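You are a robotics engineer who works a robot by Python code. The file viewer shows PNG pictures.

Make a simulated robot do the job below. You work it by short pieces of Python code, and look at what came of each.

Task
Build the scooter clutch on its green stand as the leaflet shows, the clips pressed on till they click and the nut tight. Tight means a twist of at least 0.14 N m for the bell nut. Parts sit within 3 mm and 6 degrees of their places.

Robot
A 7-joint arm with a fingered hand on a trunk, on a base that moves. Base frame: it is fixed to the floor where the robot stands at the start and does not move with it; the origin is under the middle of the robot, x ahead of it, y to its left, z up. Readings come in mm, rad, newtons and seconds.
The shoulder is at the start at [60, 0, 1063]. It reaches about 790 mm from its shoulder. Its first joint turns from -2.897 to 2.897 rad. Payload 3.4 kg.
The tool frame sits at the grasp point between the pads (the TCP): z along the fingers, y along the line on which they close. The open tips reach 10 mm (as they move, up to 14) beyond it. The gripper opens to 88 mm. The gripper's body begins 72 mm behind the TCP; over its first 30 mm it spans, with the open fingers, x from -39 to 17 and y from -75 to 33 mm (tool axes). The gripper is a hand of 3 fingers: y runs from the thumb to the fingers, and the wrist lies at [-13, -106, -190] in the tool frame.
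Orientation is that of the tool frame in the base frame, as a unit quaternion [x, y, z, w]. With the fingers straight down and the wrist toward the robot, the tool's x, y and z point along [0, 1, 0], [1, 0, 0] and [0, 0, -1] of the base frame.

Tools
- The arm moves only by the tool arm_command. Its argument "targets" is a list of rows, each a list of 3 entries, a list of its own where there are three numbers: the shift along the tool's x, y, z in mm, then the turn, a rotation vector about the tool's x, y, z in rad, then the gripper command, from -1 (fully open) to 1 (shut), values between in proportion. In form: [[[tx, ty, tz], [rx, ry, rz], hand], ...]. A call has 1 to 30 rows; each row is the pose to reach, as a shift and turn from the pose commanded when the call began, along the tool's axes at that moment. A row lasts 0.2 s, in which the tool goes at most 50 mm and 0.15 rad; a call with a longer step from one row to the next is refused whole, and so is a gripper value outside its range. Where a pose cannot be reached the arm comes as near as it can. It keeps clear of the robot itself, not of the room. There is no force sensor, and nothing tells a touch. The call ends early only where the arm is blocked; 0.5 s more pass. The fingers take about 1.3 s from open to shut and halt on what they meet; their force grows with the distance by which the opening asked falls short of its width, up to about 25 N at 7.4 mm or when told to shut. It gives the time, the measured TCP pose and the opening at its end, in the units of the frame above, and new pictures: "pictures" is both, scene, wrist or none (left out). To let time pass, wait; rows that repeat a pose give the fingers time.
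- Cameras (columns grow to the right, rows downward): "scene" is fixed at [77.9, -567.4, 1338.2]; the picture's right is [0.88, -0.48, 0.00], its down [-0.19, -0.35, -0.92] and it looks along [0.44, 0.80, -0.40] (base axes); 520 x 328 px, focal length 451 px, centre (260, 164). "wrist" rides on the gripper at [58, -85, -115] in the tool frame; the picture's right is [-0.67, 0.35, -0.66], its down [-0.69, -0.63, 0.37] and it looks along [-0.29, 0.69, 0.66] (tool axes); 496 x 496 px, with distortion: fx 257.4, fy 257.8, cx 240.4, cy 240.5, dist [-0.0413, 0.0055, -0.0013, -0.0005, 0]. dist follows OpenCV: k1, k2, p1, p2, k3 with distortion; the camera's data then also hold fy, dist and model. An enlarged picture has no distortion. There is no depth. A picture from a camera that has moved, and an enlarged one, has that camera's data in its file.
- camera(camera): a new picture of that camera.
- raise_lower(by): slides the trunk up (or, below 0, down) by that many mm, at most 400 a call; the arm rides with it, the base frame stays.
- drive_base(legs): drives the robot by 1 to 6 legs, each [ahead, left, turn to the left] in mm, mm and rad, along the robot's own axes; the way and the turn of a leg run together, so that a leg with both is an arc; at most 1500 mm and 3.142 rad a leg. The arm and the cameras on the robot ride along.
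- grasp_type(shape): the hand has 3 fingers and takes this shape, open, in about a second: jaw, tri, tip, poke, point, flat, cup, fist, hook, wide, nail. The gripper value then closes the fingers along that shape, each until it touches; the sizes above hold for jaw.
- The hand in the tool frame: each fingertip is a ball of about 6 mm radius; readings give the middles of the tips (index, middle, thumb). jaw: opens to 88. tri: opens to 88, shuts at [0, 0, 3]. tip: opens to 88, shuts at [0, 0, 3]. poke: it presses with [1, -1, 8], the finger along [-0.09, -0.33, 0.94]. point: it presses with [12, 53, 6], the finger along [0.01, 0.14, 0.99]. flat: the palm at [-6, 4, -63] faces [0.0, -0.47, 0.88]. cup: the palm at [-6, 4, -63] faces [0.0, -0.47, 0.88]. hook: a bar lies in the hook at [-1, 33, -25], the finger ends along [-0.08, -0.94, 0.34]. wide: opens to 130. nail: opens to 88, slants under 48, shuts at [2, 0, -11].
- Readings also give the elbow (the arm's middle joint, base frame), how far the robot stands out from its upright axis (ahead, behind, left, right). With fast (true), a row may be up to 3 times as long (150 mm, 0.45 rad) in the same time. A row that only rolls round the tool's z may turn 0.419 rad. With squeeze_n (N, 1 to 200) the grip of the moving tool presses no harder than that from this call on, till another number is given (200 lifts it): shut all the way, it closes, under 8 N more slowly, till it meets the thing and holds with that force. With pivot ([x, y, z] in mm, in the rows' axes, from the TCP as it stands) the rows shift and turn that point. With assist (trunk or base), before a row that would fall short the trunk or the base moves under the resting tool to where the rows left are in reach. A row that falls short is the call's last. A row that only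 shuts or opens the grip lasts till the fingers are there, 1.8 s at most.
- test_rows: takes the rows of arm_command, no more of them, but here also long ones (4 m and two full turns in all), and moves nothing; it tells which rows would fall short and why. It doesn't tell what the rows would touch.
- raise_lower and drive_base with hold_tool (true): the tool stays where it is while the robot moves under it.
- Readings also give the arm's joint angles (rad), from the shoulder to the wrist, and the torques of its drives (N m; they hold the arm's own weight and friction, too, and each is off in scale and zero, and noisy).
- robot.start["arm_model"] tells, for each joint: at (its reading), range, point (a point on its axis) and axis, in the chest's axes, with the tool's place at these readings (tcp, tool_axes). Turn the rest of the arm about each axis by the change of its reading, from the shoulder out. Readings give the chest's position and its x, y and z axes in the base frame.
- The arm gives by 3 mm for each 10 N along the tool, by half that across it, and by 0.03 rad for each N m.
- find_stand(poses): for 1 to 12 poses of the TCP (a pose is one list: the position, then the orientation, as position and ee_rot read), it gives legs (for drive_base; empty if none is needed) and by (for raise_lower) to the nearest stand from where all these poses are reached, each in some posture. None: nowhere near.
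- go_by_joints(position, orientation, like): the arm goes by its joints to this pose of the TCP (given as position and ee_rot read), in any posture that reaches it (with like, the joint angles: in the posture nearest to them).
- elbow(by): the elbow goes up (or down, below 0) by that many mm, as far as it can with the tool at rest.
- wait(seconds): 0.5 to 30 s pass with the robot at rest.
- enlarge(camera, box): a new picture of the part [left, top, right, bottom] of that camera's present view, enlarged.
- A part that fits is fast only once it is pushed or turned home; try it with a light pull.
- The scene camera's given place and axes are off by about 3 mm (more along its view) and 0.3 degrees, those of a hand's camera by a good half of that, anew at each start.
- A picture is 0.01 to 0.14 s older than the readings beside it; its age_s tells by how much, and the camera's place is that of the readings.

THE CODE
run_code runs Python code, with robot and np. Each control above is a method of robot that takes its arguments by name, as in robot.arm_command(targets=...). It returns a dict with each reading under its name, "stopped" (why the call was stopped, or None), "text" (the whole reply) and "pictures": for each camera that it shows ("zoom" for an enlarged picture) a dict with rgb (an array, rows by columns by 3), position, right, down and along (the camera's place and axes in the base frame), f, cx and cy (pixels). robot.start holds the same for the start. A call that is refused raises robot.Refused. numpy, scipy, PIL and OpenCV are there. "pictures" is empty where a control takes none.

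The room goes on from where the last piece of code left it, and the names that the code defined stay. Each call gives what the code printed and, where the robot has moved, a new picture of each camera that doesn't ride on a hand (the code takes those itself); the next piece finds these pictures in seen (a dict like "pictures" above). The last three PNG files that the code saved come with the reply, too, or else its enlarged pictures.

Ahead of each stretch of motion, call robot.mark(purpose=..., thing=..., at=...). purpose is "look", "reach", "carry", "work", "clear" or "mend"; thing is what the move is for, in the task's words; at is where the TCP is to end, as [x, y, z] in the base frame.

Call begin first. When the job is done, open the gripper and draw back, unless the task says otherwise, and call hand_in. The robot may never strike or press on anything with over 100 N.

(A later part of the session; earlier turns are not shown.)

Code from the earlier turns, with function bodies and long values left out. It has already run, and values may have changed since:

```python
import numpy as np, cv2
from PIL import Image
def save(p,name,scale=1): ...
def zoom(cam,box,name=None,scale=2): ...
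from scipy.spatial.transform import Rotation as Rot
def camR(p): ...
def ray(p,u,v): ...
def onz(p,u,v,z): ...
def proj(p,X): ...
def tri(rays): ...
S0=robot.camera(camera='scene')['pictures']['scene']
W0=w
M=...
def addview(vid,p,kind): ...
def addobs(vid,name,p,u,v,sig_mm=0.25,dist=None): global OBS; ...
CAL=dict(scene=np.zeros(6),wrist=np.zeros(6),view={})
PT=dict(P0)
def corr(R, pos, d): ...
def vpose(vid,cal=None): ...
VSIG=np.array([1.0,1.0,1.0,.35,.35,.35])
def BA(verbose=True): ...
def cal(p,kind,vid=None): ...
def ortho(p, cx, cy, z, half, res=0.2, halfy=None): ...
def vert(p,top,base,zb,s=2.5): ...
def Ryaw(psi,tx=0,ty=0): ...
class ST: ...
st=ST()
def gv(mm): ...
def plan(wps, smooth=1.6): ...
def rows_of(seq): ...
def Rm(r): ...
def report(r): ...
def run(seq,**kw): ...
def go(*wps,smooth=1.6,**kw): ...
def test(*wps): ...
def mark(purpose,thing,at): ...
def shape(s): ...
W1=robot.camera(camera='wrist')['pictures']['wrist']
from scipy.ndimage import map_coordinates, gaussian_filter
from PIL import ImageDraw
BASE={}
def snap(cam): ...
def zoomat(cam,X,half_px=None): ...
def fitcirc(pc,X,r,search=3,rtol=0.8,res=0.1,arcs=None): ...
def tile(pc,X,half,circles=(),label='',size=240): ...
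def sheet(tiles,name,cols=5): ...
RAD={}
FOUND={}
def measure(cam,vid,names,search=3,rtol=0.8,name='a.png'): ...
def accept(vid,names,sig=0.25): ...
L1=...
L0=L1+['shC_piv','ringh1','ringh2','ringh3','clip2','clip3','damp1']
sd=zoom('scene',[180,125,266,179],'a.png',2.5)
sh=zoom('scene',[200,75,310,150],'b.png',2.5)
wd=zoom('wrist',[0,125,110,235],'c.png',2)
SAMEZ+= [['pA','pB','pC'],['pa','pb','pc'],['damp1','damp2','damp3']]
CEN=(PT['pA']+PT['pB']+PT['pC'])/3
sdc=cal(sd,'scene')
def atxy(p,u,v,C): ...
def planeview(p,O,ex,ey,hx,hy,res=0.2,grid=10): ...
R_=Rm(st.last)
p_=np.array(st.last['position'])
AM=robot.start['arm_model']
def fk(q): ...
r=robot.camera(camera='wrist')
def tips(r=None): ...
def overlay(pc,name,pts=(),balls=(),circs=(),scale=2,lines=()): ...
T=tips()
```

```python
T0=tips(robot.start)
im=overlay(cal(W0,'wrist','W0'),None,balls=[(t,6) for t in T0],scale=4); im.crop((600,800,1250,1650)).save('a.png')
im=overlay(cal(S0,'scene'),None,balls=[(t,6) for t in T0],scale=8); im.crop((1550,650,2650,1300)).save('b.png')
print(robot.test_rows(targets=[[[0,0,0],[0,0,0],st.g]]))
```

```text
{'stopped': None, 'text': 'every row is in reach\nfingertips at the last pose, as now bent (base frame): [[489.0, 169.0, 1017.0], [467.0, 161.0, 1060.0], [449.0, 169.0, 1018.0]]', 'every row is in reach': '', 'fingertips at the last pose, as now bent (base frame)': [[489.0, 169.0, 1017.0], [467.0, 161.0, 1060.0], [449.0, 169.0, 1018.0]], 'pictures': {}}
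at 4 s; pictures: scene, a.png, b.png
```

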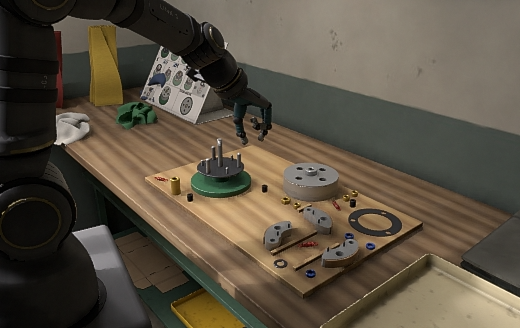

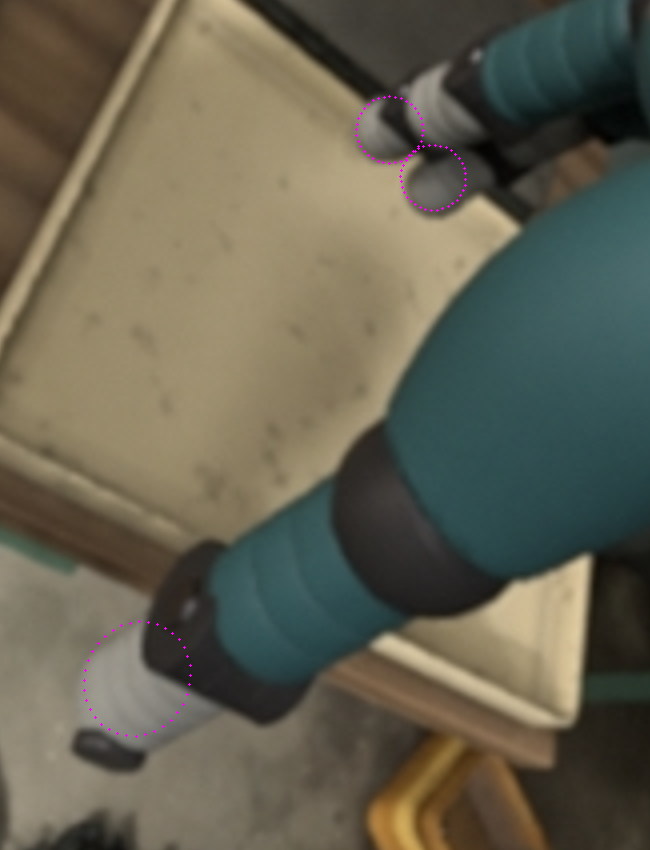

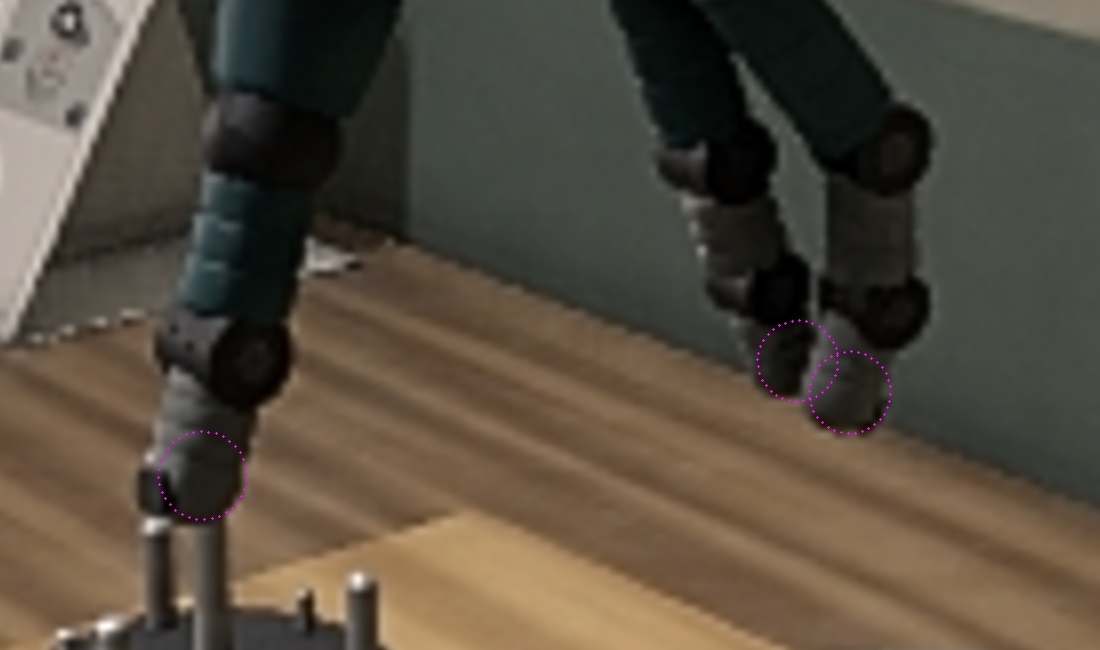

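```python
ZB=834.0;ZP=884.7
def seg(a,b,ra,rb,n=5):
    a=np.array(a,float);b=np.array(b,float);return [(a+(b-a)*t,ra+(rb-ra)*t) for t in np.linspace(0,1,n)]
def handballs(gap,shape_='tip'):
    h=gap/2+6; d=h-21.7; B={}
    B['thumb']=seg((0,-30,-75),(0,-37+-0.4*d,-45),13,10)+seg((0,-37-0.4*d,-45),(0,-30-0.7*d,-15),9,8)+seg((0,-30-0.7*d,-15),(0,-h,2),8,6.5)
    e=h-14
    xi=1 if shape_ in('tip','nail') else 5
    B['index']=seg((9,25,-62),(5,27+0.6*e,-25),8,8)+seg((5,27+0.6*e,-25),(xi,21+0.9*e,-11),8,7.5,3)+seg((xi,21+0.9*e,-11),(xi,h,2),7.5,6.3,3)
    if shape_ in('tip','nail'): B['middle']=seg((-14,27,-62),(-12,27,-24),8,8)+seg((-12,27,-24),(-9,2,-27),8,8)+seg((-9,2,-27),(-8,-3,-40),8,6.5,3)
    else: B['middle']=seg((-14,25,-62),(-12,27+0.6*e,-25),8,8)+seg((-12,27+0.6*e,-25),(-9,21+0.9*e,-11),8,7.5,3)+seg((-9,21+0.9*e,-11),(-9,h,2),7.5,6.3,3)
    B['palm']=sum([seg((x,22,-68),(x2,-35,-98),9,16) for x,x2 in[(8,2),(-4,-12),(-16,-24)]],[])
    B['flange']=seg((-13,-58,-128),(-13,-106,-190),46,50)
    B['cam']=[(np.array([61,-92,-122.]),24)]
    return B
ENV={}
def setenv():
    for n in ['pA','pB','pC']: ENV[n]=(PT[n][:2],5,PT[n][2])
    for n in ['pa','pb','pc']: ENV[n]=(PT[n][:2],3,PT[n][2])
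    ENV['shaft']=(CEN[:2],6,955.5);ENV['plate']=(CEN[:2],57,ZP);ENV['green']=(CEN[:2],75,846.5)
setenv()
ENV['bell']=(PT['bellhub'][:2],66,875.5);ENV['hub']=(PT['bellhub'][:2],14.5,888.5);ENV['sleeve']=(np.array([362.3,370.]),11.5,873)
def clear(p,R,gap,shape_='tip',skip=(),top=4):
    out=[]
    for k,bs in handballs(gap,shape_).items():
        X=np.array([b[0] for b in bs])@R.T+p;r=np.array([b[1] for b in bs])
        for n,(c,rad,zt) in ENV.items():
            if n in skip: continue
            dr=np.linalg.norm(X[:,:2]-c,axis=1)-rad;dz=X[:,2]-zt
            d=np.where((dr>0)&(dz>0),np.hypot(dr,dz),np.maximum(dr,dz))-r
            out.append((round(float(d.min()),1),k,n))
    return sorted(out)[:top]
def pathclear(seq,shape_='tip',skip=(),gap=None):
    return sorted([clear(p,R,gap or 44*(1-g),shape_,skip,1)[0]+(i,) for i,(p,R,g) in enumerate(seq)])[:3]
for psi in [0,15,30,45]: print(psi,clear(np.r_[PT['damp2'][:2],846],Ryaw(psi),34))
for n in ['pa','pb','pc']:
    for psi in range(-60,121,15): print(n,psi,clear(np.r_[PT[n][:2],ZP+13],Ryaw(psi),28,skip=(n,'plate'),top=2))
s=plan([dict(p=[550,270,925],R=Ryaw(25)),dict(p=np.r_[PT['damp2'][:2],878],v=25)]);print(pathclear(s))
r=run(s)
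measure('wrist','W2',['bellhub','bellh1','bellh2','bellh3','bellh4','damp2','nut','sp1'],search=3)
save(BASE['wrist'],'b.png',2)
snap('scene');overlay(cal(zoomat('scene',st.p-[0,0,10],43),'scene'),'c.png',balls=[(t,6) for t in tips()],pts=[st.p])
```

```text
0 [(1.9, 'cam', 'shaft'), (8.9, 'middle', 'bell'), (11.6, 'index', 'bell'), (16.7, 'thumb', 'green')]
15 [(9.8, 'middle', 'bell'), (17.9, 'index', 'bell'), (23.1, 'thumb', 'green'), (28.9, 'cam', 'shaft')]
30 [(13.2, 'middle', 'bell'), (24.4, 'index', 'bell'), (29.8, 'thumb', 'green'), (34.6, 'palm', 'bell')]
45 [(18.6, 'middle', 'bell'), (31.7, 'index', 'bell'), (32.9, 'index', 'green'), (36.1, 'thumb', 'green')]
pa -60 [(8.7, 'thumb', 'shaft'), (9.0, 'thumb', 'pA')]
pa -45 [(2.7, 'thumb', 'pA'), (17.3, 'thumb', 'shaft')]
pa -30 [(0.8, 'thumb', 'pA'), (20.7, 'index', 'pB')]
pa -15 [(4.7, 'thumb', 'pA'), (12.8, 'index', 'pB')]
pa 0 [(6.1, 'index', 'pB'), (11.8, 'thumb', 'pA')]
pa 15 [(2.8, 'index', 'pB'), (14.8, 'middle', 'pB')]
pa 30 [(5.2, 'index', 'pB'), (8.2, 'middle', 'pB')]
pa 45 [(4.3, 'middle', 'pB'), (9.1, 'index', 'shaft')]
pa 60 [(4.0, 'index', 'shaft'), (5.3, 'middle', 'pB')]
pa 75 [(0.5, 'index', 'shaft'), (10.6, 'middle', 'pB')]
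pa 90 [(3.0, 'index', 'shaft'), (6.2, 'middle', 'shaft')]
pa 105 [(2.0, 'middle', 'shaft'), (9.1, 'palm', 'shaft')]
pa 120 [(2.1, 'middle', 'shaft'), (5.1, 'index', 'pA')]
pb -60 [(2.5, 'middle', 'pB'), (8.7, 'thumb', 'pC')]
pb -45 [(3.5, 'thumb', 'pC'), (7.5, 'middle', 'pB')]
pb -30 [(3.1, 'thumb', 'pC'), (14.6, 'middle', 'pB')]
pb -15 [(8.0, 'thumb', 'pC'), (11.1, 'thumb', 'shaft')]
pb 0 [(2.6, 'thumb', 'shaft'), (15.3, 'thumb', 'pC')]
pb 15 [(-5.5, 'thumb', 'shaft'), (22.5, 'palm', 'shaft')]
pb 30 [(-7.6, 'thumb', 'shaft'), (22.7, 'palm', 'shaft')]
pb 45 [(-0.4, 'thumb', 'shaft'), (16.9, 'thumb', 'pB')]
pb 60 [(7.9, 'thumb', 'shaft'), (9.1, 'thumb', 'pB')]
pb 75 [(2.6, 'thumb', 'pB'), (16.5, 'thumb', 'shaft')]
pb 90 [(0.2, 'thumb', 'pB'), (19.6, 'index', 'pC')]
pb 105 [(3.9, 'thumb', 'pB'), (11.7, 'index', 'pC')]
pb 120 [(5.3, 'index', 'pC'), (10.9, 'thumb', 'pB')]
pc -60 [(4.1, 'index', 'shaft'), (4.4, 'middle', 'pA')]
pc -45 [(0.0, 'index', 'shaft'), (9.7, 'middle', 'pA')]
pc -30 [(1.9, 'index', 'shaft'), (6.4, 'middle', 'shaft')]
pc -15 [(1.7, 'middle', 'shaft'), (8.2, 'index', 'shaft')]
pc 0 [(1.2, 'middle', 'shaft'), (6.6, 'palm', 'shaft')]
pc 15 [(2.6, 'index', 'pC'), (6.0, 'middle', 'shaft')]
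pc 30 [(3.8, 'index', 'pC'), (9.1, 'middle', 'pC')]
pc 45 [(4.3, 'middle', 'pC'), (9.5, 'index', 'pC')]
pc 60 [(4.2, 'middle', 'pC'), (9.3, 'thumb', 'pA')]
pc 75 [(3.3, 'thumb', 'pA'), (8.8, 'middle', 'pC')]
pc 90 [(1.9, 'thumb', 'pA'), (15.7, 'middle', 'pC')]
pc 105 [(6.2, 'thumb', 'pA'), (12.8, 'thumb', 'shaft')]
pc 120 [(4.3, 'thumb', 'shaft'), (13.3, 'thumb', 'pA')]
[(25.0, 'index', 'bell', 7), (27.2, 'index', 'bell', 6), (36.4, 'index', 'bell', 5)]
t 6.3 pos [553.0, 274.1, 876.0] err [ 0.04 -2.13 -2.  ] rot err mrad [1.07 1.69 2.85] gap 34.3 stopped None
  tips [[-0.1, 22.9, 2.7], [-7.2, -3.5, -38.9], [-0.1, -24.0, 1.7]] q [-0.209, 0.75, 0.382, 1.546, -0.848, 0.318, 0.714] tq [-0.01, -12.48, 1.81, -4.55, -0.06, -0.35, 0.07]
at 6 s; pictures: scene, a.png, b.png, c.png
```

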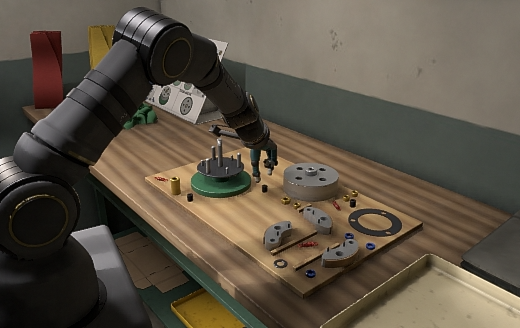

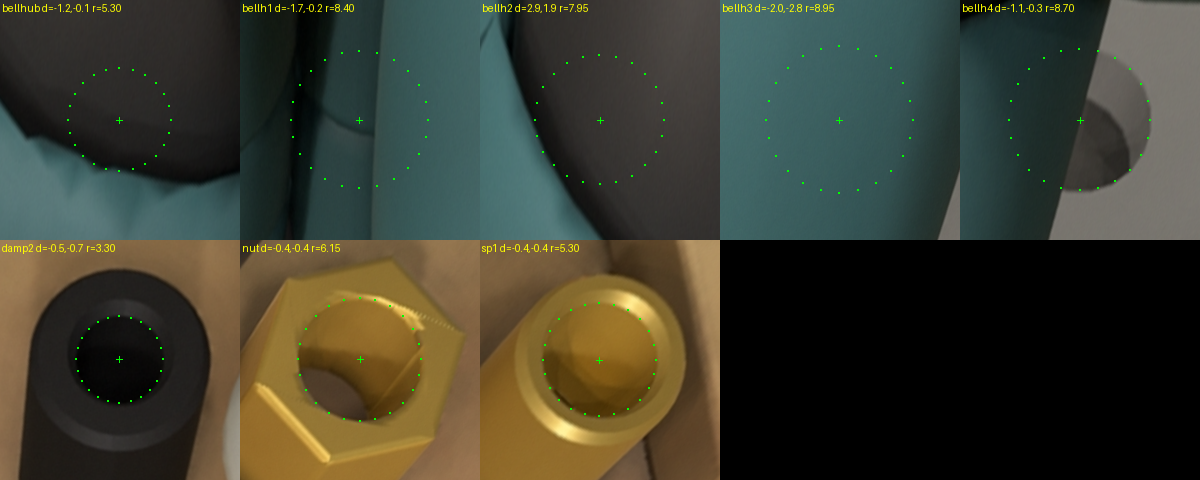

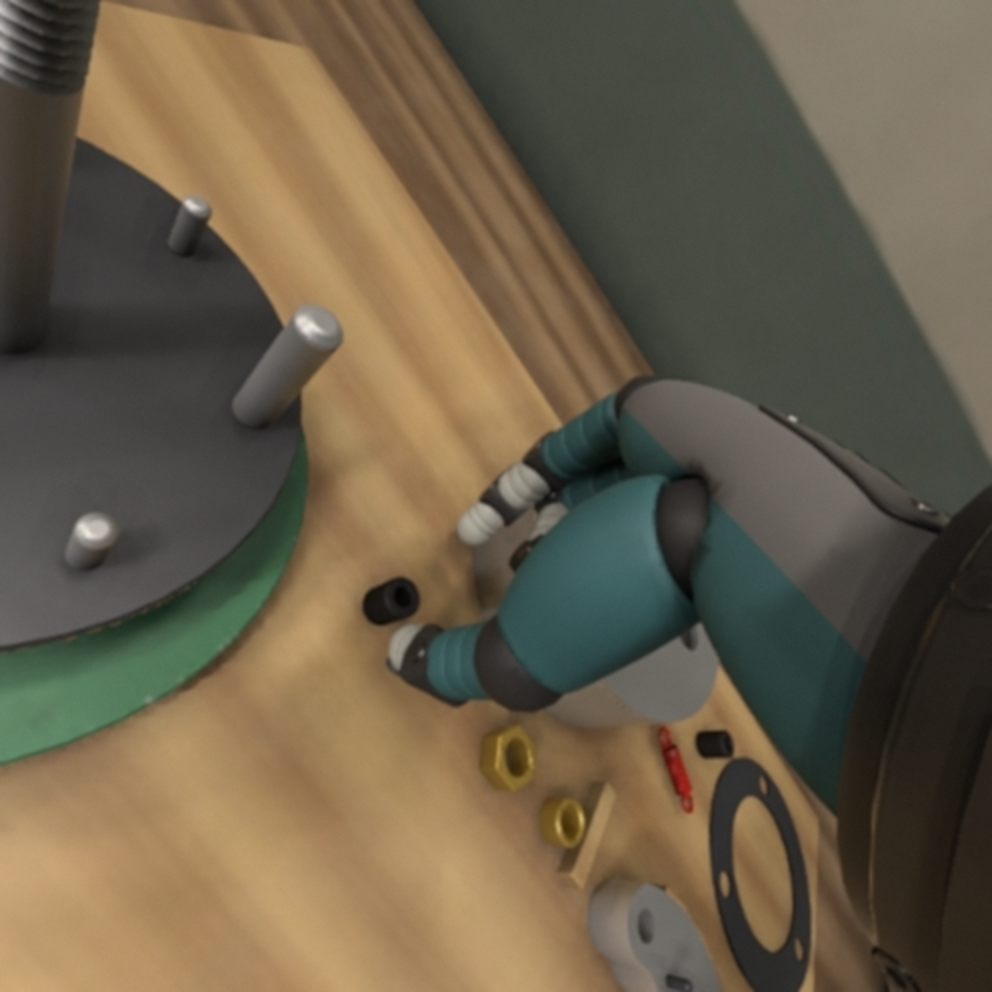

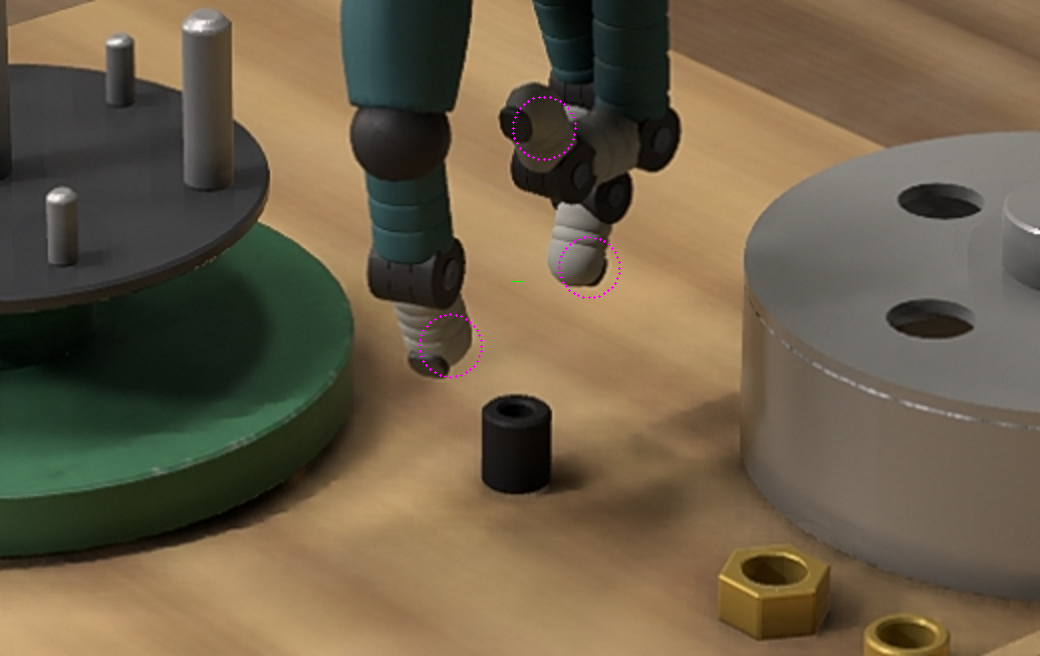

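```python
Rt0=Rot.from_quat(robot.start['ee_rot']).as_matrix()
MR=camR(W0)@Rt0; Mp=Rt0.T@(W0['position']-np.array(robot.start['position']))
print(MR,Mp)
def toolpose(p):
    R=camR(p).T@MR; return np.array(p['position'])-R@Mp,R
print(toolpose(W1)[0],st.log[0][3]['position'])
pp,RR=toolpose(BASE['wrist']);print(pp,st.p,Rot.from_matrix(RR@st.R.T).as_rotvec()*1e3)
print(robot.test_rows(targets=[[[0,0,0],[0,0,0],st.g]])['text'])
measure('wrist','W2',['damp2','nut','sp1','shB_piv','damp3','ringh1','ringh2','ringh3'],search=2.5,rtol=0.3)
RAD.update(pA=2.4,pB=2.4,pC=2.4,pa=1.2,pb=1.2,pc=1.2)
PINPIC={}
def pintiles(cam,vid,names,name='b.png'):
    T=[]
    for n in names:
        u,v=proj(cal(BASE[cam],cam,vid),PT[n])
        if not(2<u<BASE[cam]['rgb'].shape[1]-2 and 2<v<BASE[cam]['rgb'].shape[0]-2): continue
        p=zoomat(cam,PT[n]);pc=cal(p,cam,vid);C,r=fitcirc(pc,PT[n],RAD[n],1.5,0.2);FOUND[vid,n]=(p,proj(pc,C),C,r)
        T.append(tile(pc,PT[n],7.5,[(C,r,(0,255,0))],'%s d=%.1f,%.1f r=%.2f'%(n,*(C-PT[n])[:2],r),size=300))
    sheet(T,name,4)
pintiles('wrist','W2',['pB','pa','pb'])
```

```text
[[-0.67  0.35 -0.66]
 [-0.69 -0.63  0.36]
 [-0.29  0.69  0.66]] [  57.16  -85.54 -114.94]
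[ 470.12  170.96 1019.51] [470.8, 169.9, 1019.3]
[553.35 276.03 876.14] [552.96 276.23 878.  ] [ 4.49 -0.53  0.72]
every row is in reach
fingertips at the last pose, as now bent (base frame): [[574.0, 285.0, 875.0], [553.0, 267.0, 917.0], [531.0, 265.0, 876.0]]
at 6 s; pictures: scene, a.png, b.png
```

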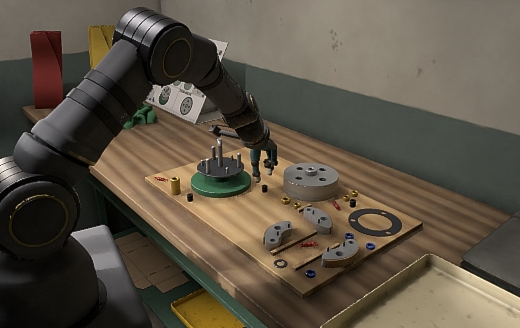

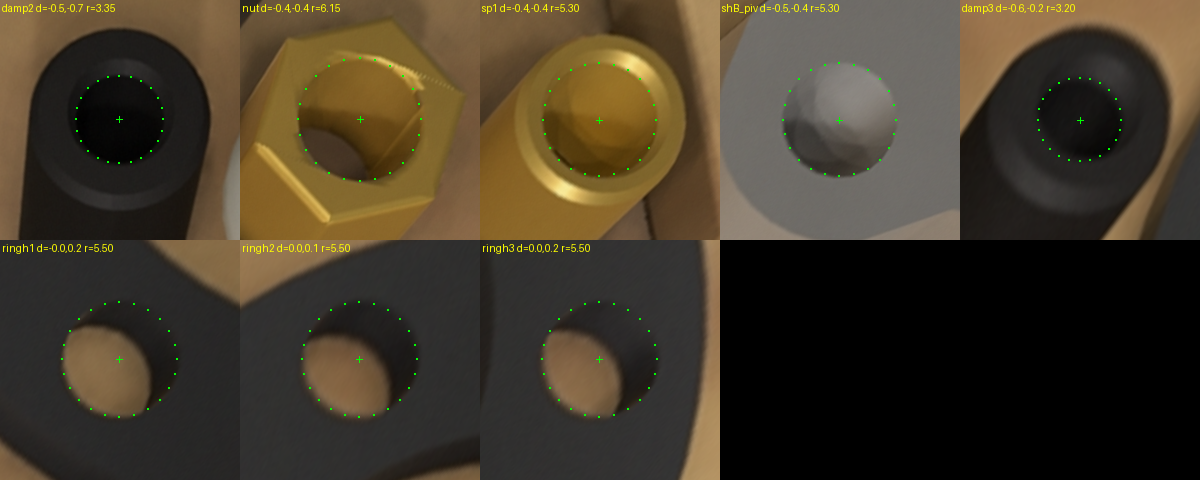

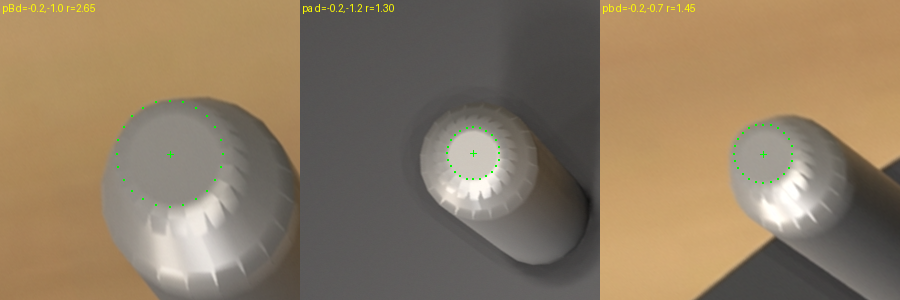

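```python
accept('W2',['damp2','nut','sp1','shB_piv','damp3','ringh1','ringh2','ringh3','pB','pa','pb'],0.12)
BA()
for n in ['pA','pB','pC','pa','pb','pc','damp1','damp2','damp3']: print(n,PT[n])
POSES=[(W0,robot.start),(W1,st.log[0][3]),(BASE['wrist'],st.last)]
def fitmount():
    global MR,Mp
    MR=Rot.from_matrix([camR(p)@Rm(r) for p,r in POSES]).mean().as_matrix()
    A=np.array([(camR(p).T@MR).T@(p['position']-np.array(r['position'])) for p,r in POSES]);Mp=A.mean(0);print(Mp,A.std(0))
fitmount()
def now(vid=None):
    p=BASE['wrist'];return toolpose(p)
pp,RR=now();print(pp)
T=pp+np.array(st.last['fingertips'])@RR.T
overlay(cal(zoomat('wrist',pp,60),'wrist','W2'),'a.png',balls=[(t,6) for t in T],pts=[pp])
overlay(cal(zoomat('scene',pp,43),'scene'),'b.png',balls=[(t,6) for t in T],pts=[pp])
```

```text
S 42 rms 0.09 []
W0 33 rms 0.14 []
W1 20 rms 0.06 []
W2 11 rms 0.08 []
scene [-6.63  0.31 -2.31  0.31  0.75 -0.09] wrist [ 0.18  1.17 -0.8   0.78 -0.49  1.51]
W0 [ 0.68  0.85 -0.51 -0.02  0.02 -0.06]
W1 [-0.25 -0.63 -0.26 -0.02  0.16  0.19]
W2 [-0.39 -0.02  0.65  0.08 -0.22 -0.09]
sd [0.97 1.24 1.04 1.48 1.57 1.72 1.32 1.03 1.14 1.22 1.03 1.42] [1.37 1.13 1.64]
pA [436.71 338.87 919.68]
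pB [516.28 335.11 919.68]
pC [480.14 406.53 919.68]
pa [474.44 315.   898.24]
pb [517.92 379.69 898.21]
pc [440.05 384.78 898.23]
damp1 [380.11 318.19 848.7 ]
damp2 [554.08 275.61 848.73]
damp3 [694.33 116.84 848.68]
[  58.05  -85.57 -114.92] [0.66 0.75 0.09]
[553.59 275.16 876.02]
at 6 s; pictures: a.png, b.png
```

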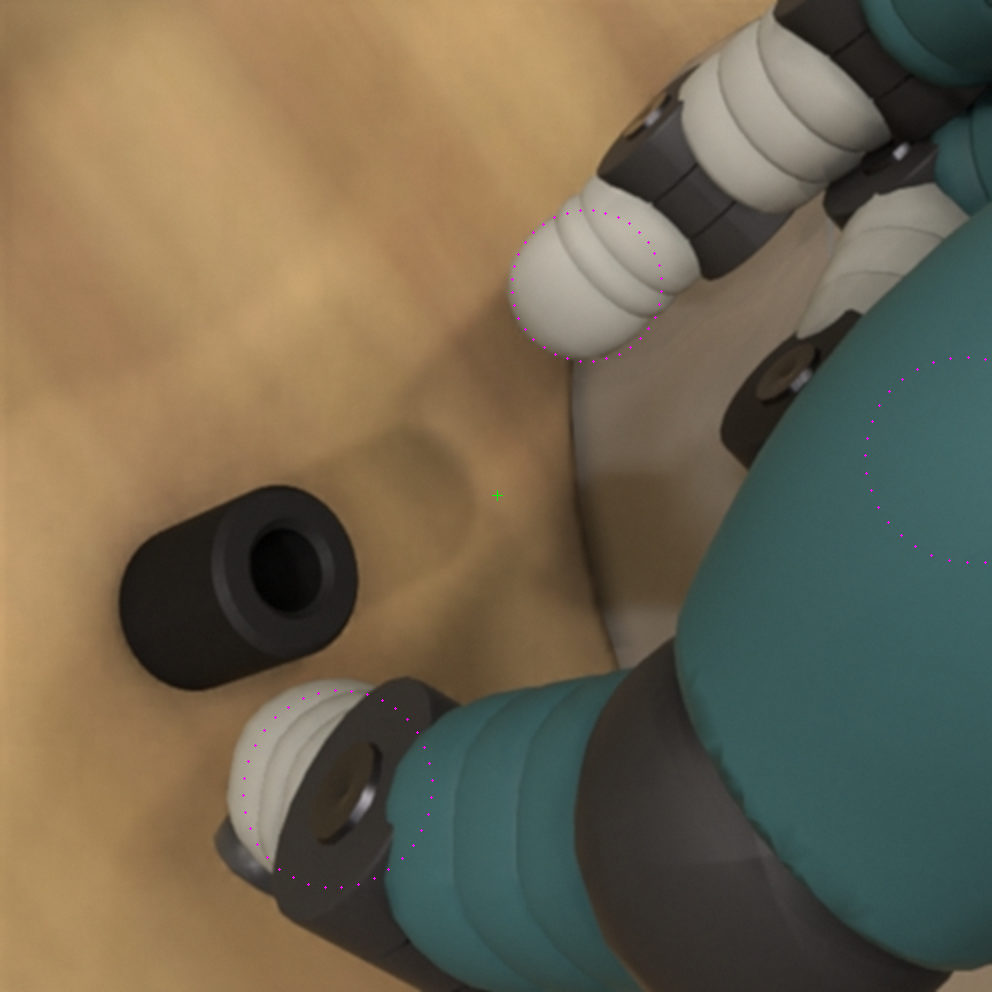

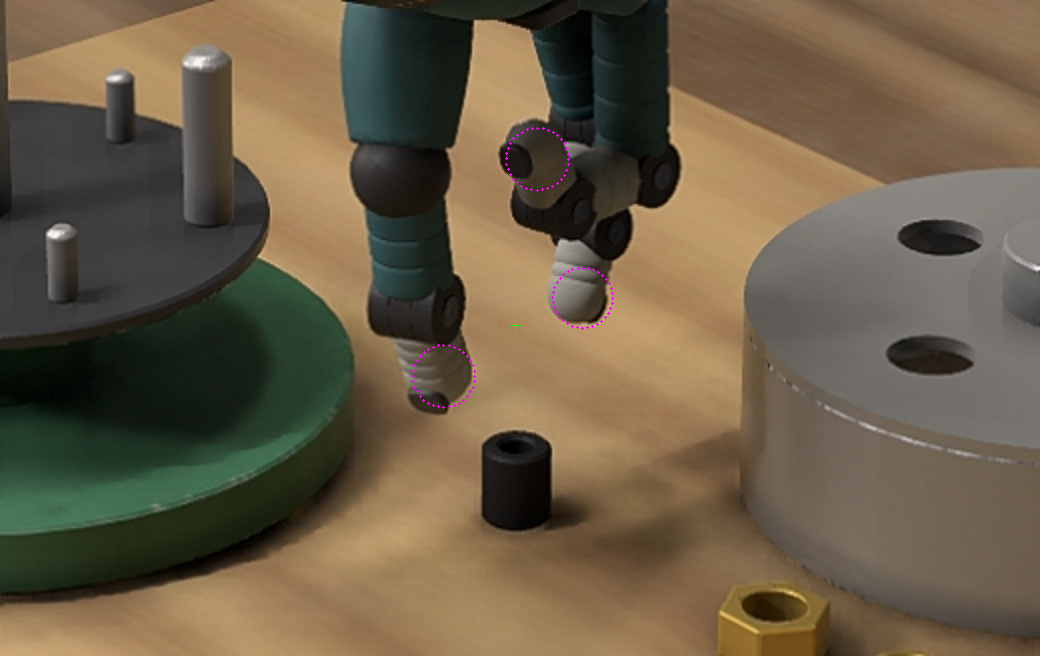

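```python
ZB=833.3;ZP=884.2;CEN=(PT['pA']+PT['pB']+PT['pC'])/3;setenv()
OFF=pp-st.p;print(OFF)
def grip(g,n=1,**kw):
    return run([(st.p,st.R,g)]*n,**kw)
tgt=np.r_[PT['damp2'][:2],847]-0.7*st.R[:,0]
mark('reach','damper',tgt)
go(dict(p=tgt-OFF,v=15))
r=grip(1,squeeze_n=12)
snap('wrist');pp,RR=now();print(pp)
overlay(cal(zoomat('wrist',pp,41),'wrist'),'a.png',circs=[(PT['damp2'],3.35)],pts=[pp])
overlay(cal(zoomat('scene',pp,43),'scene'),'b.png',circs=[(PT['damp2'],3.35)],pts=[pp])
```

```text
[ 0.63 -1.07 -1.98]
t 7.6 pos [553.4, 275.4, 848.1] err [-0.35 -0.65 -0.88] rot err mrad [3.84 2.3  2.85] gap 34.3 stopped None
  tips [[-0.1, 22.9, 2.7], [-7.2, -3.5, -38.9], [-0.1, -24.0, 1.7]] q [-0.267, 0.803, 0.3, 1.539, -0.883, 0.251, 0.773] tq [-0.24, -12.0, 1.22, -4.28, -0.11, -0.41, 0.11]
t 9.6 pos [553.2, 275.4, 847.9] err [-0.55 -0.65 -1.08] rot err mrad [3.84 2.3  0.08] gap 9.6 stopped None
  tips [[5.8, 7.0, 3.3], [-6.5, -2.6, -45.4], [-0.1, -11.1, 1.2]] q [-0.269, 0.803, 0.3, 1.539, -0.883, 0.251, 0.773] tq [0.13, -12.39, 1.61, -4.58, -0.05, -0.32, 0.08]
[555.55 276.01 847.76]
at 10 s; pictures: scene, a.png, b.png
```

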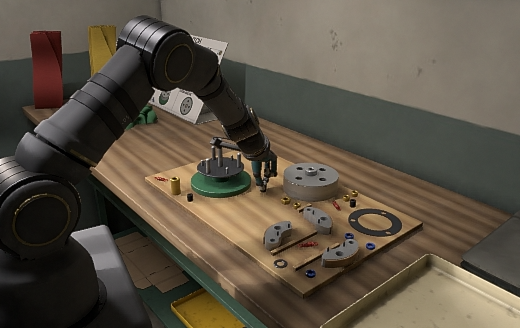

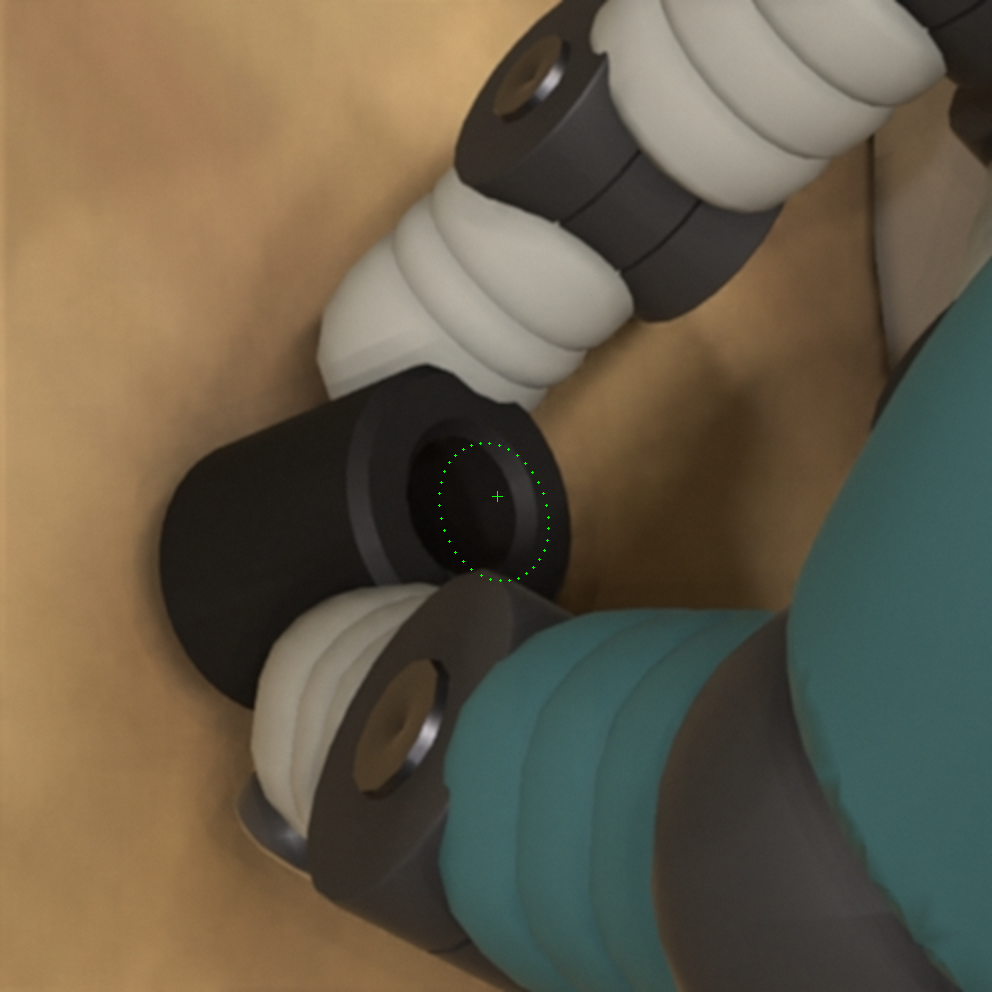

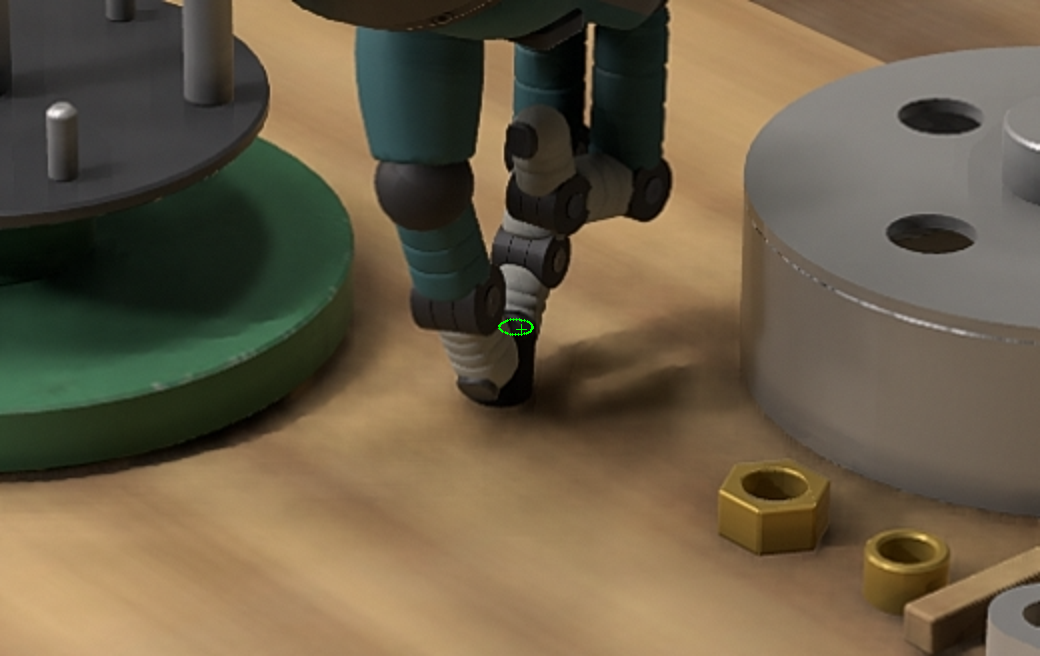

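```python
VSIG[3:]=0.6
POSES.append((BASE['wrist'],st.last));fitmount()
measure('wrist','W3',['nut','sp1','shB_piv','damp3','ringh1','ringh2','ringh3'],search=3,rtol=0.3)
pintiles('wrist','W3',['pB','pa','pb'])
def cylcurves(C,ax,r,h,campos):
    ax=np.array(ax,float);ax/=np.linalg.norm(ax);e1=np.cross(ax,C-campos);e1/=np.linalg.norm(e1);e2=np.cross(ax,e1)
    t=np.radians(np.arange(0,360,8))[:,None];ring=r*(np.cos(t)*e1+np.sin(t)*e2)
    s=np.linspace(0,h,12)[:,None]
    return np.concatenate([C+ring,C+ax*h+ring,C+r*e1+s*ax,C-r*e1+s*ax])
def dots(pc,X,name,scale=2,gamma=0.6,col=(0,255,0)):
    im=Image.fromarray((255*(pc['rgb']/255.)**gamma).astype(np.uint8));im=im.resize((int(im.width*scale),int(im.height*scale)),Image.BICUBIC);d=ImageDraw.Draw(im)
    if len(X):
        for u,v in proj(pc,X)*scale: d.ellipse([u-1.2,v-1.2,u+.6,v+.6],fill=col)
    if name: im.save(name)
    return im
```

```text
[  57.95  -85.06 -114.81] [0.61 1.22 0.1 ]
at 10 s; pictures: a.png, b.png
```

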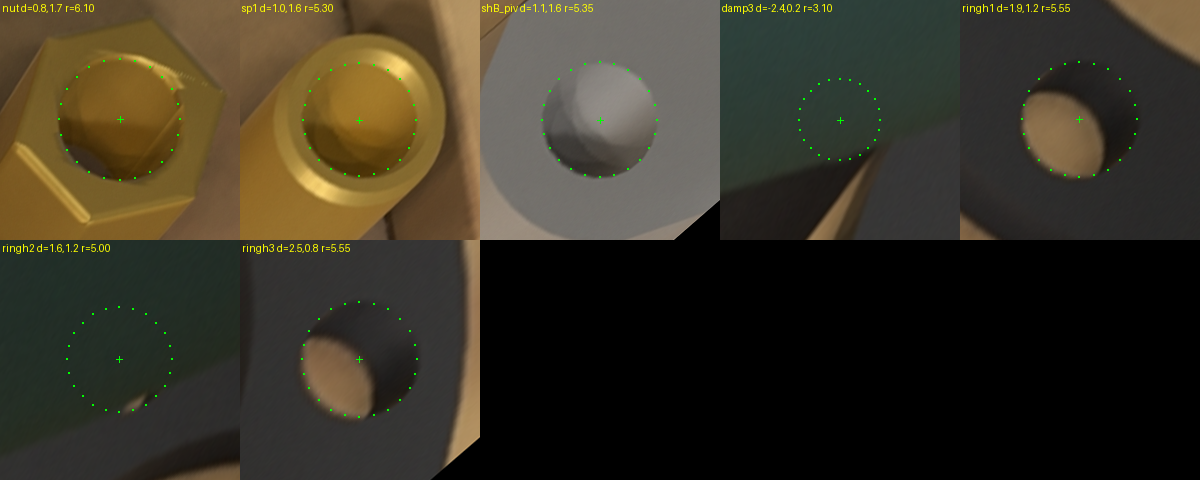

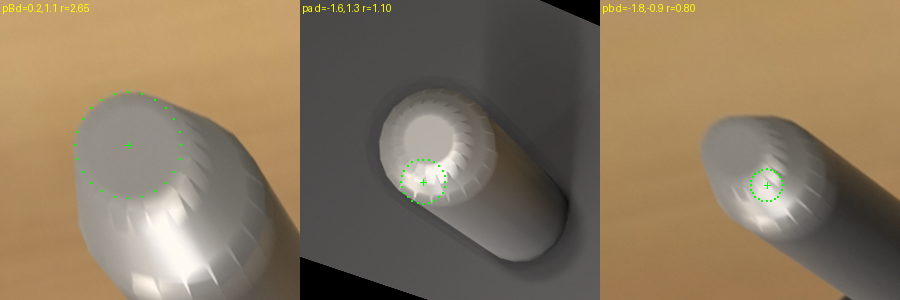

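```python
def fitflat(pc,X,r,search=2.5,res=0.05):
    half=r+search+1.5; im=ortho(pc,X[0],X[1],X[2],half,res).astype(float).mean(2)
    im=gaussian_filter(im,1.5);gy,gx=np.gradient(im);g=np.hypot(gx,gy)**0.7
    k=int((r+0.5)/res);yy,xx=np.mgrid[-k:k+1,-k:k+1]*res;rr=np.hypot(xx,yy)
    inner=(rr<r-0.25).astype(float);ring=((rr>r-0.05)&(rr<r+0.3)).astype(float)
    Sg=cv2.filter2D(g,-1,ring/ring.sum())/(cv2.filter2D(g,-1,inner/inner.sum())+0.15)
    br=cv2.filter2D(im,-1,inner/inner.sum());Sg*=np.clip(br/120,0,1)**2
    m=int((half-search)/res);Sg[:m]=0;Sg[-m:]=0;Sg[:,:m]=0;Sg[:,-m:]=0
    i,j=np.unravel_index(np.argmax(Sg),Sg.shape)
    return np.array([X[0]+half-(i+.5)*res,X[1]+half-(j+.5)*res,X[2]]),r
RAD.update(pA=2.4,pB=2.4,pC=2.4,pa=1.25,pb=1.25,pc=1.25,shaft=4.4)
def pintiles(cam,vid,names,name='b.png',search=2.5):
    T=[]
    for n in names:
        u,v=proj(cal(BASE[cam],cam,vid),PT[n])
        if not(2<u<BASE[cam]['rgb'].shape[1]-2 and 2<v<BASE[cam]['rgb'].shape[0]-2): continue
        p=zoomat(cam,PT[n]);pc=cal(p,cam,vid);C,r=fitflat(pc,PT[n],RAD[n],search);FOUND[vid,n]=(p,proj(pc,C),C,r)
        T.append(tile(pc,PT[n],7.5,[(C,r,(0,255,0))],'%s d=%.1f,%.1f r=%.2f'%(n,*(C-PT[n])[:2],r),size=300))
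    if name and T: sheet(T,name,4)
    return T
pintiles('wrist','W3',['pB','pa','pb'])
accept('W3',['nut','sp1','shB_piv','ringh1','ringh3','pB','pa','pb'],0.12);BA()
wz=cal(zoomat('wrist',pp,41),'wrist','W3');sz=cal(zoomat('scene',pp,43),'scene')
C,r=fitcirc(wz,PT['damp2'],3.35,4,0.1);print(C,PT['damp2'])
ZB=PT['damp2'][2]-15.3
dots(wz,cylcurves(np.r_[C[:2],ZB+0.7],[0,0,1],7,14.6,wz['position']),'a.png')
dots(sz,cylcurves(np.r_[C[:2],ZB+0.7],[0,0,1],7,14.6,sz['position']),'c.png')
```

```text
S 42 rms 0.09 []
W0 33 rms 0.15 []
W1 20 rms 0.06 []
W2 11 rms 0.07 []
W3 8 rms 0.04 []
scene [-6.47  0.23 -2.78 -0.39  0.66 -0.8 ] wrist [ 0.7   0.98 -0.18  0.34 -0.42  0.66]
W0 [ 0.73  1.26 -1.04 -0.04  0.12  0.01]
W1 [ 0.24 -0.65 -0.65 -0.08  0.09  0.26]
W2 [ 0.09  0.13 -0.11 -0.11 -0.86  0.25]
W3 [-0.99 -0.48  2.26  0.29  0.51 -0.48]
sd [0.97 1.37 1.06 1.6  1.58 1.93 1.39 1.06 1.22 1.24 1.12 1.5 ] [1.53 1.3  1.63]
[551.46 276.21 848.68] [553.71 276.51 848.68]
at 10 s; pictures: b.png, a.png, c.png
```

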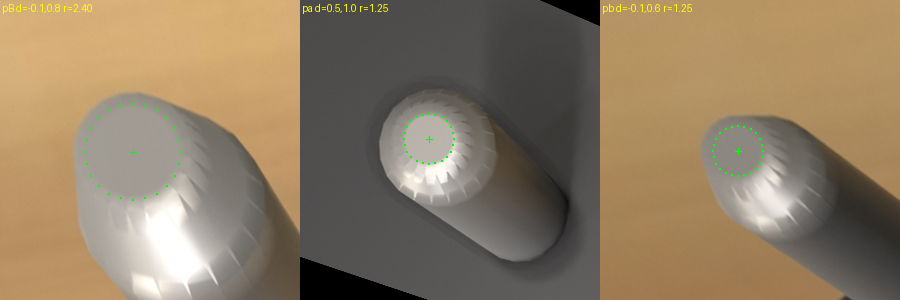

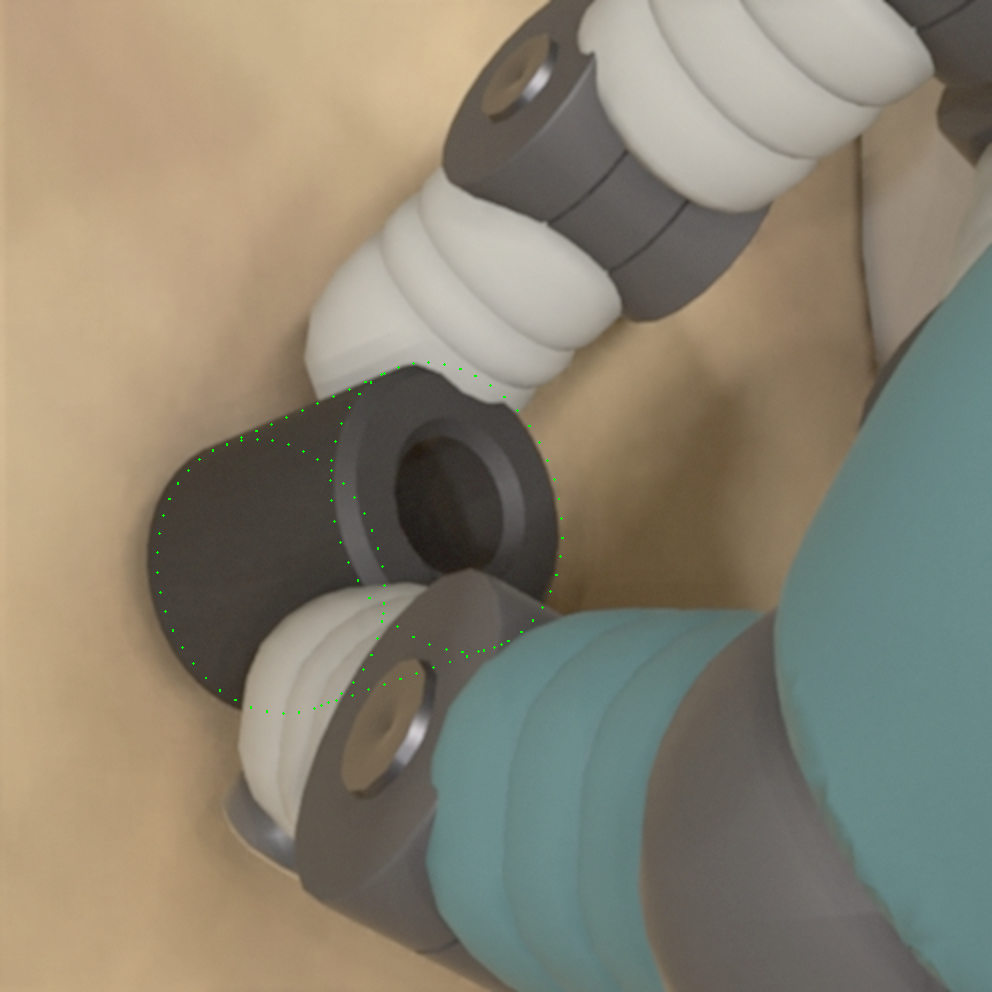

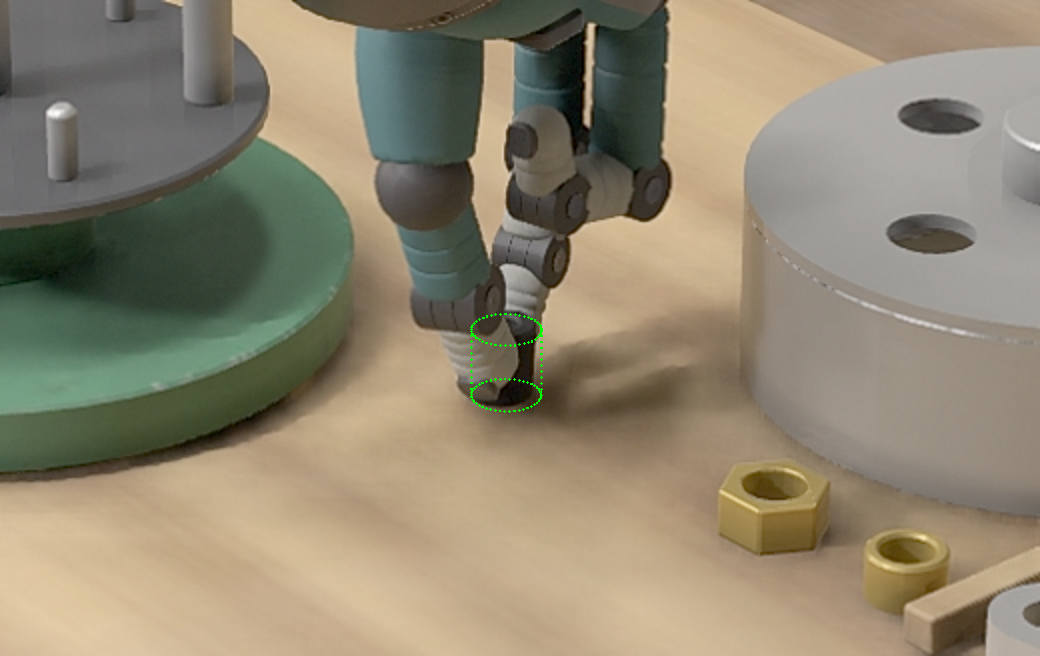

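```python
CEN=(PT['pA']+PT['pB']+PT['pC'])/3;setenv()
def vtool(vid):
    # tool pose from the map-located wrist view
    R,pos=vpose(vid); Rn,pn=corr(np.eye(3),np.zeros(3),CAL['wrist'])
    R0=Rn.T@R; p0=pos-R0.T@pn
    Rt=R0.T@MR; return p0-Rt@Mp,Rt
for v,k in [('W1',0),('W2',1),('W3',3)]:
    a,b=vtool(v);print(v,a,a-st.log[k][0],Rot.from_matrix(b@st.log[k][1].T).as_rotvec()*1e3)
pv,Rv=vtool('W3');OFF=pv-st.p
hold=Rv.T@(np.array([549.9,276.4,835])-pv);print(hold)
R1=Ryaw(5);tg=PT['pa']+[0,0,5]-R1@hold
s=plan([dict(p=st.p+[0,0,45],v=25),dict(p=[505,295,935],R=R1,v=35),dict(p=tg-OFF+[0,0,14],v=25),dict(p=tg-OFF,v=12)]);print(pathclear(s,gap=12))
mark('carry','damper',tg-[0,0,19])
r=run(s)
snap('wrist');snap('scene');addview('W4',BASE['wrist'],'wrist');POSES.append((BASE['wrist'],st.last))
save(BASE['wrist'],'a.png',2)
dots(cal(zoomat('wrist',st.p-[0,0,10],41),'wrist'),[],'b.png');dots(cal(zoomat('scene',st.p-[0,0,10],43),'scene'),[],'c.png')
```

```text
W1 [ 469.47  170.18 1019.13] [-0.53  0.18 -0.87] [-0.17  0.1   0.35]
W2 [553.38 275.84 876.16] [ 0.42 -0.4  -1.84] [3.45 1.52 0.9 ]
W3 [554.49 275.2  848.  ] [ 0.74 -0.85 -0.98] [3.64 1.49 0.53]
[ 2.98 -3.66 13.01]
[(11.6, 'thumb', 'pa', 8), (11.7, 'middle', 'bell', 0), (15.0, 'thumb', 'pa', 7)]
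t 11.9 pos [477.3, 312.6, 916.9] err [ 0.22 -1.48 -0.28] rot err mrad [2.7  2.95 3.32] gap 7.9 stopped None
  tips [[2.7, 6.7, 3.8], [-7.1, -1.8, -48.7], [3.1, -13.2, 1.8]] q [-0.628, 0.529, 0.147, 1.705, -0.929, 0.562, 1.367] tq [0.23, -10.26, 0.48, -5.02, -0.19, -0.13, 0.01]
at 12 s; pictures: scene, a.png, b.png, c.png
```

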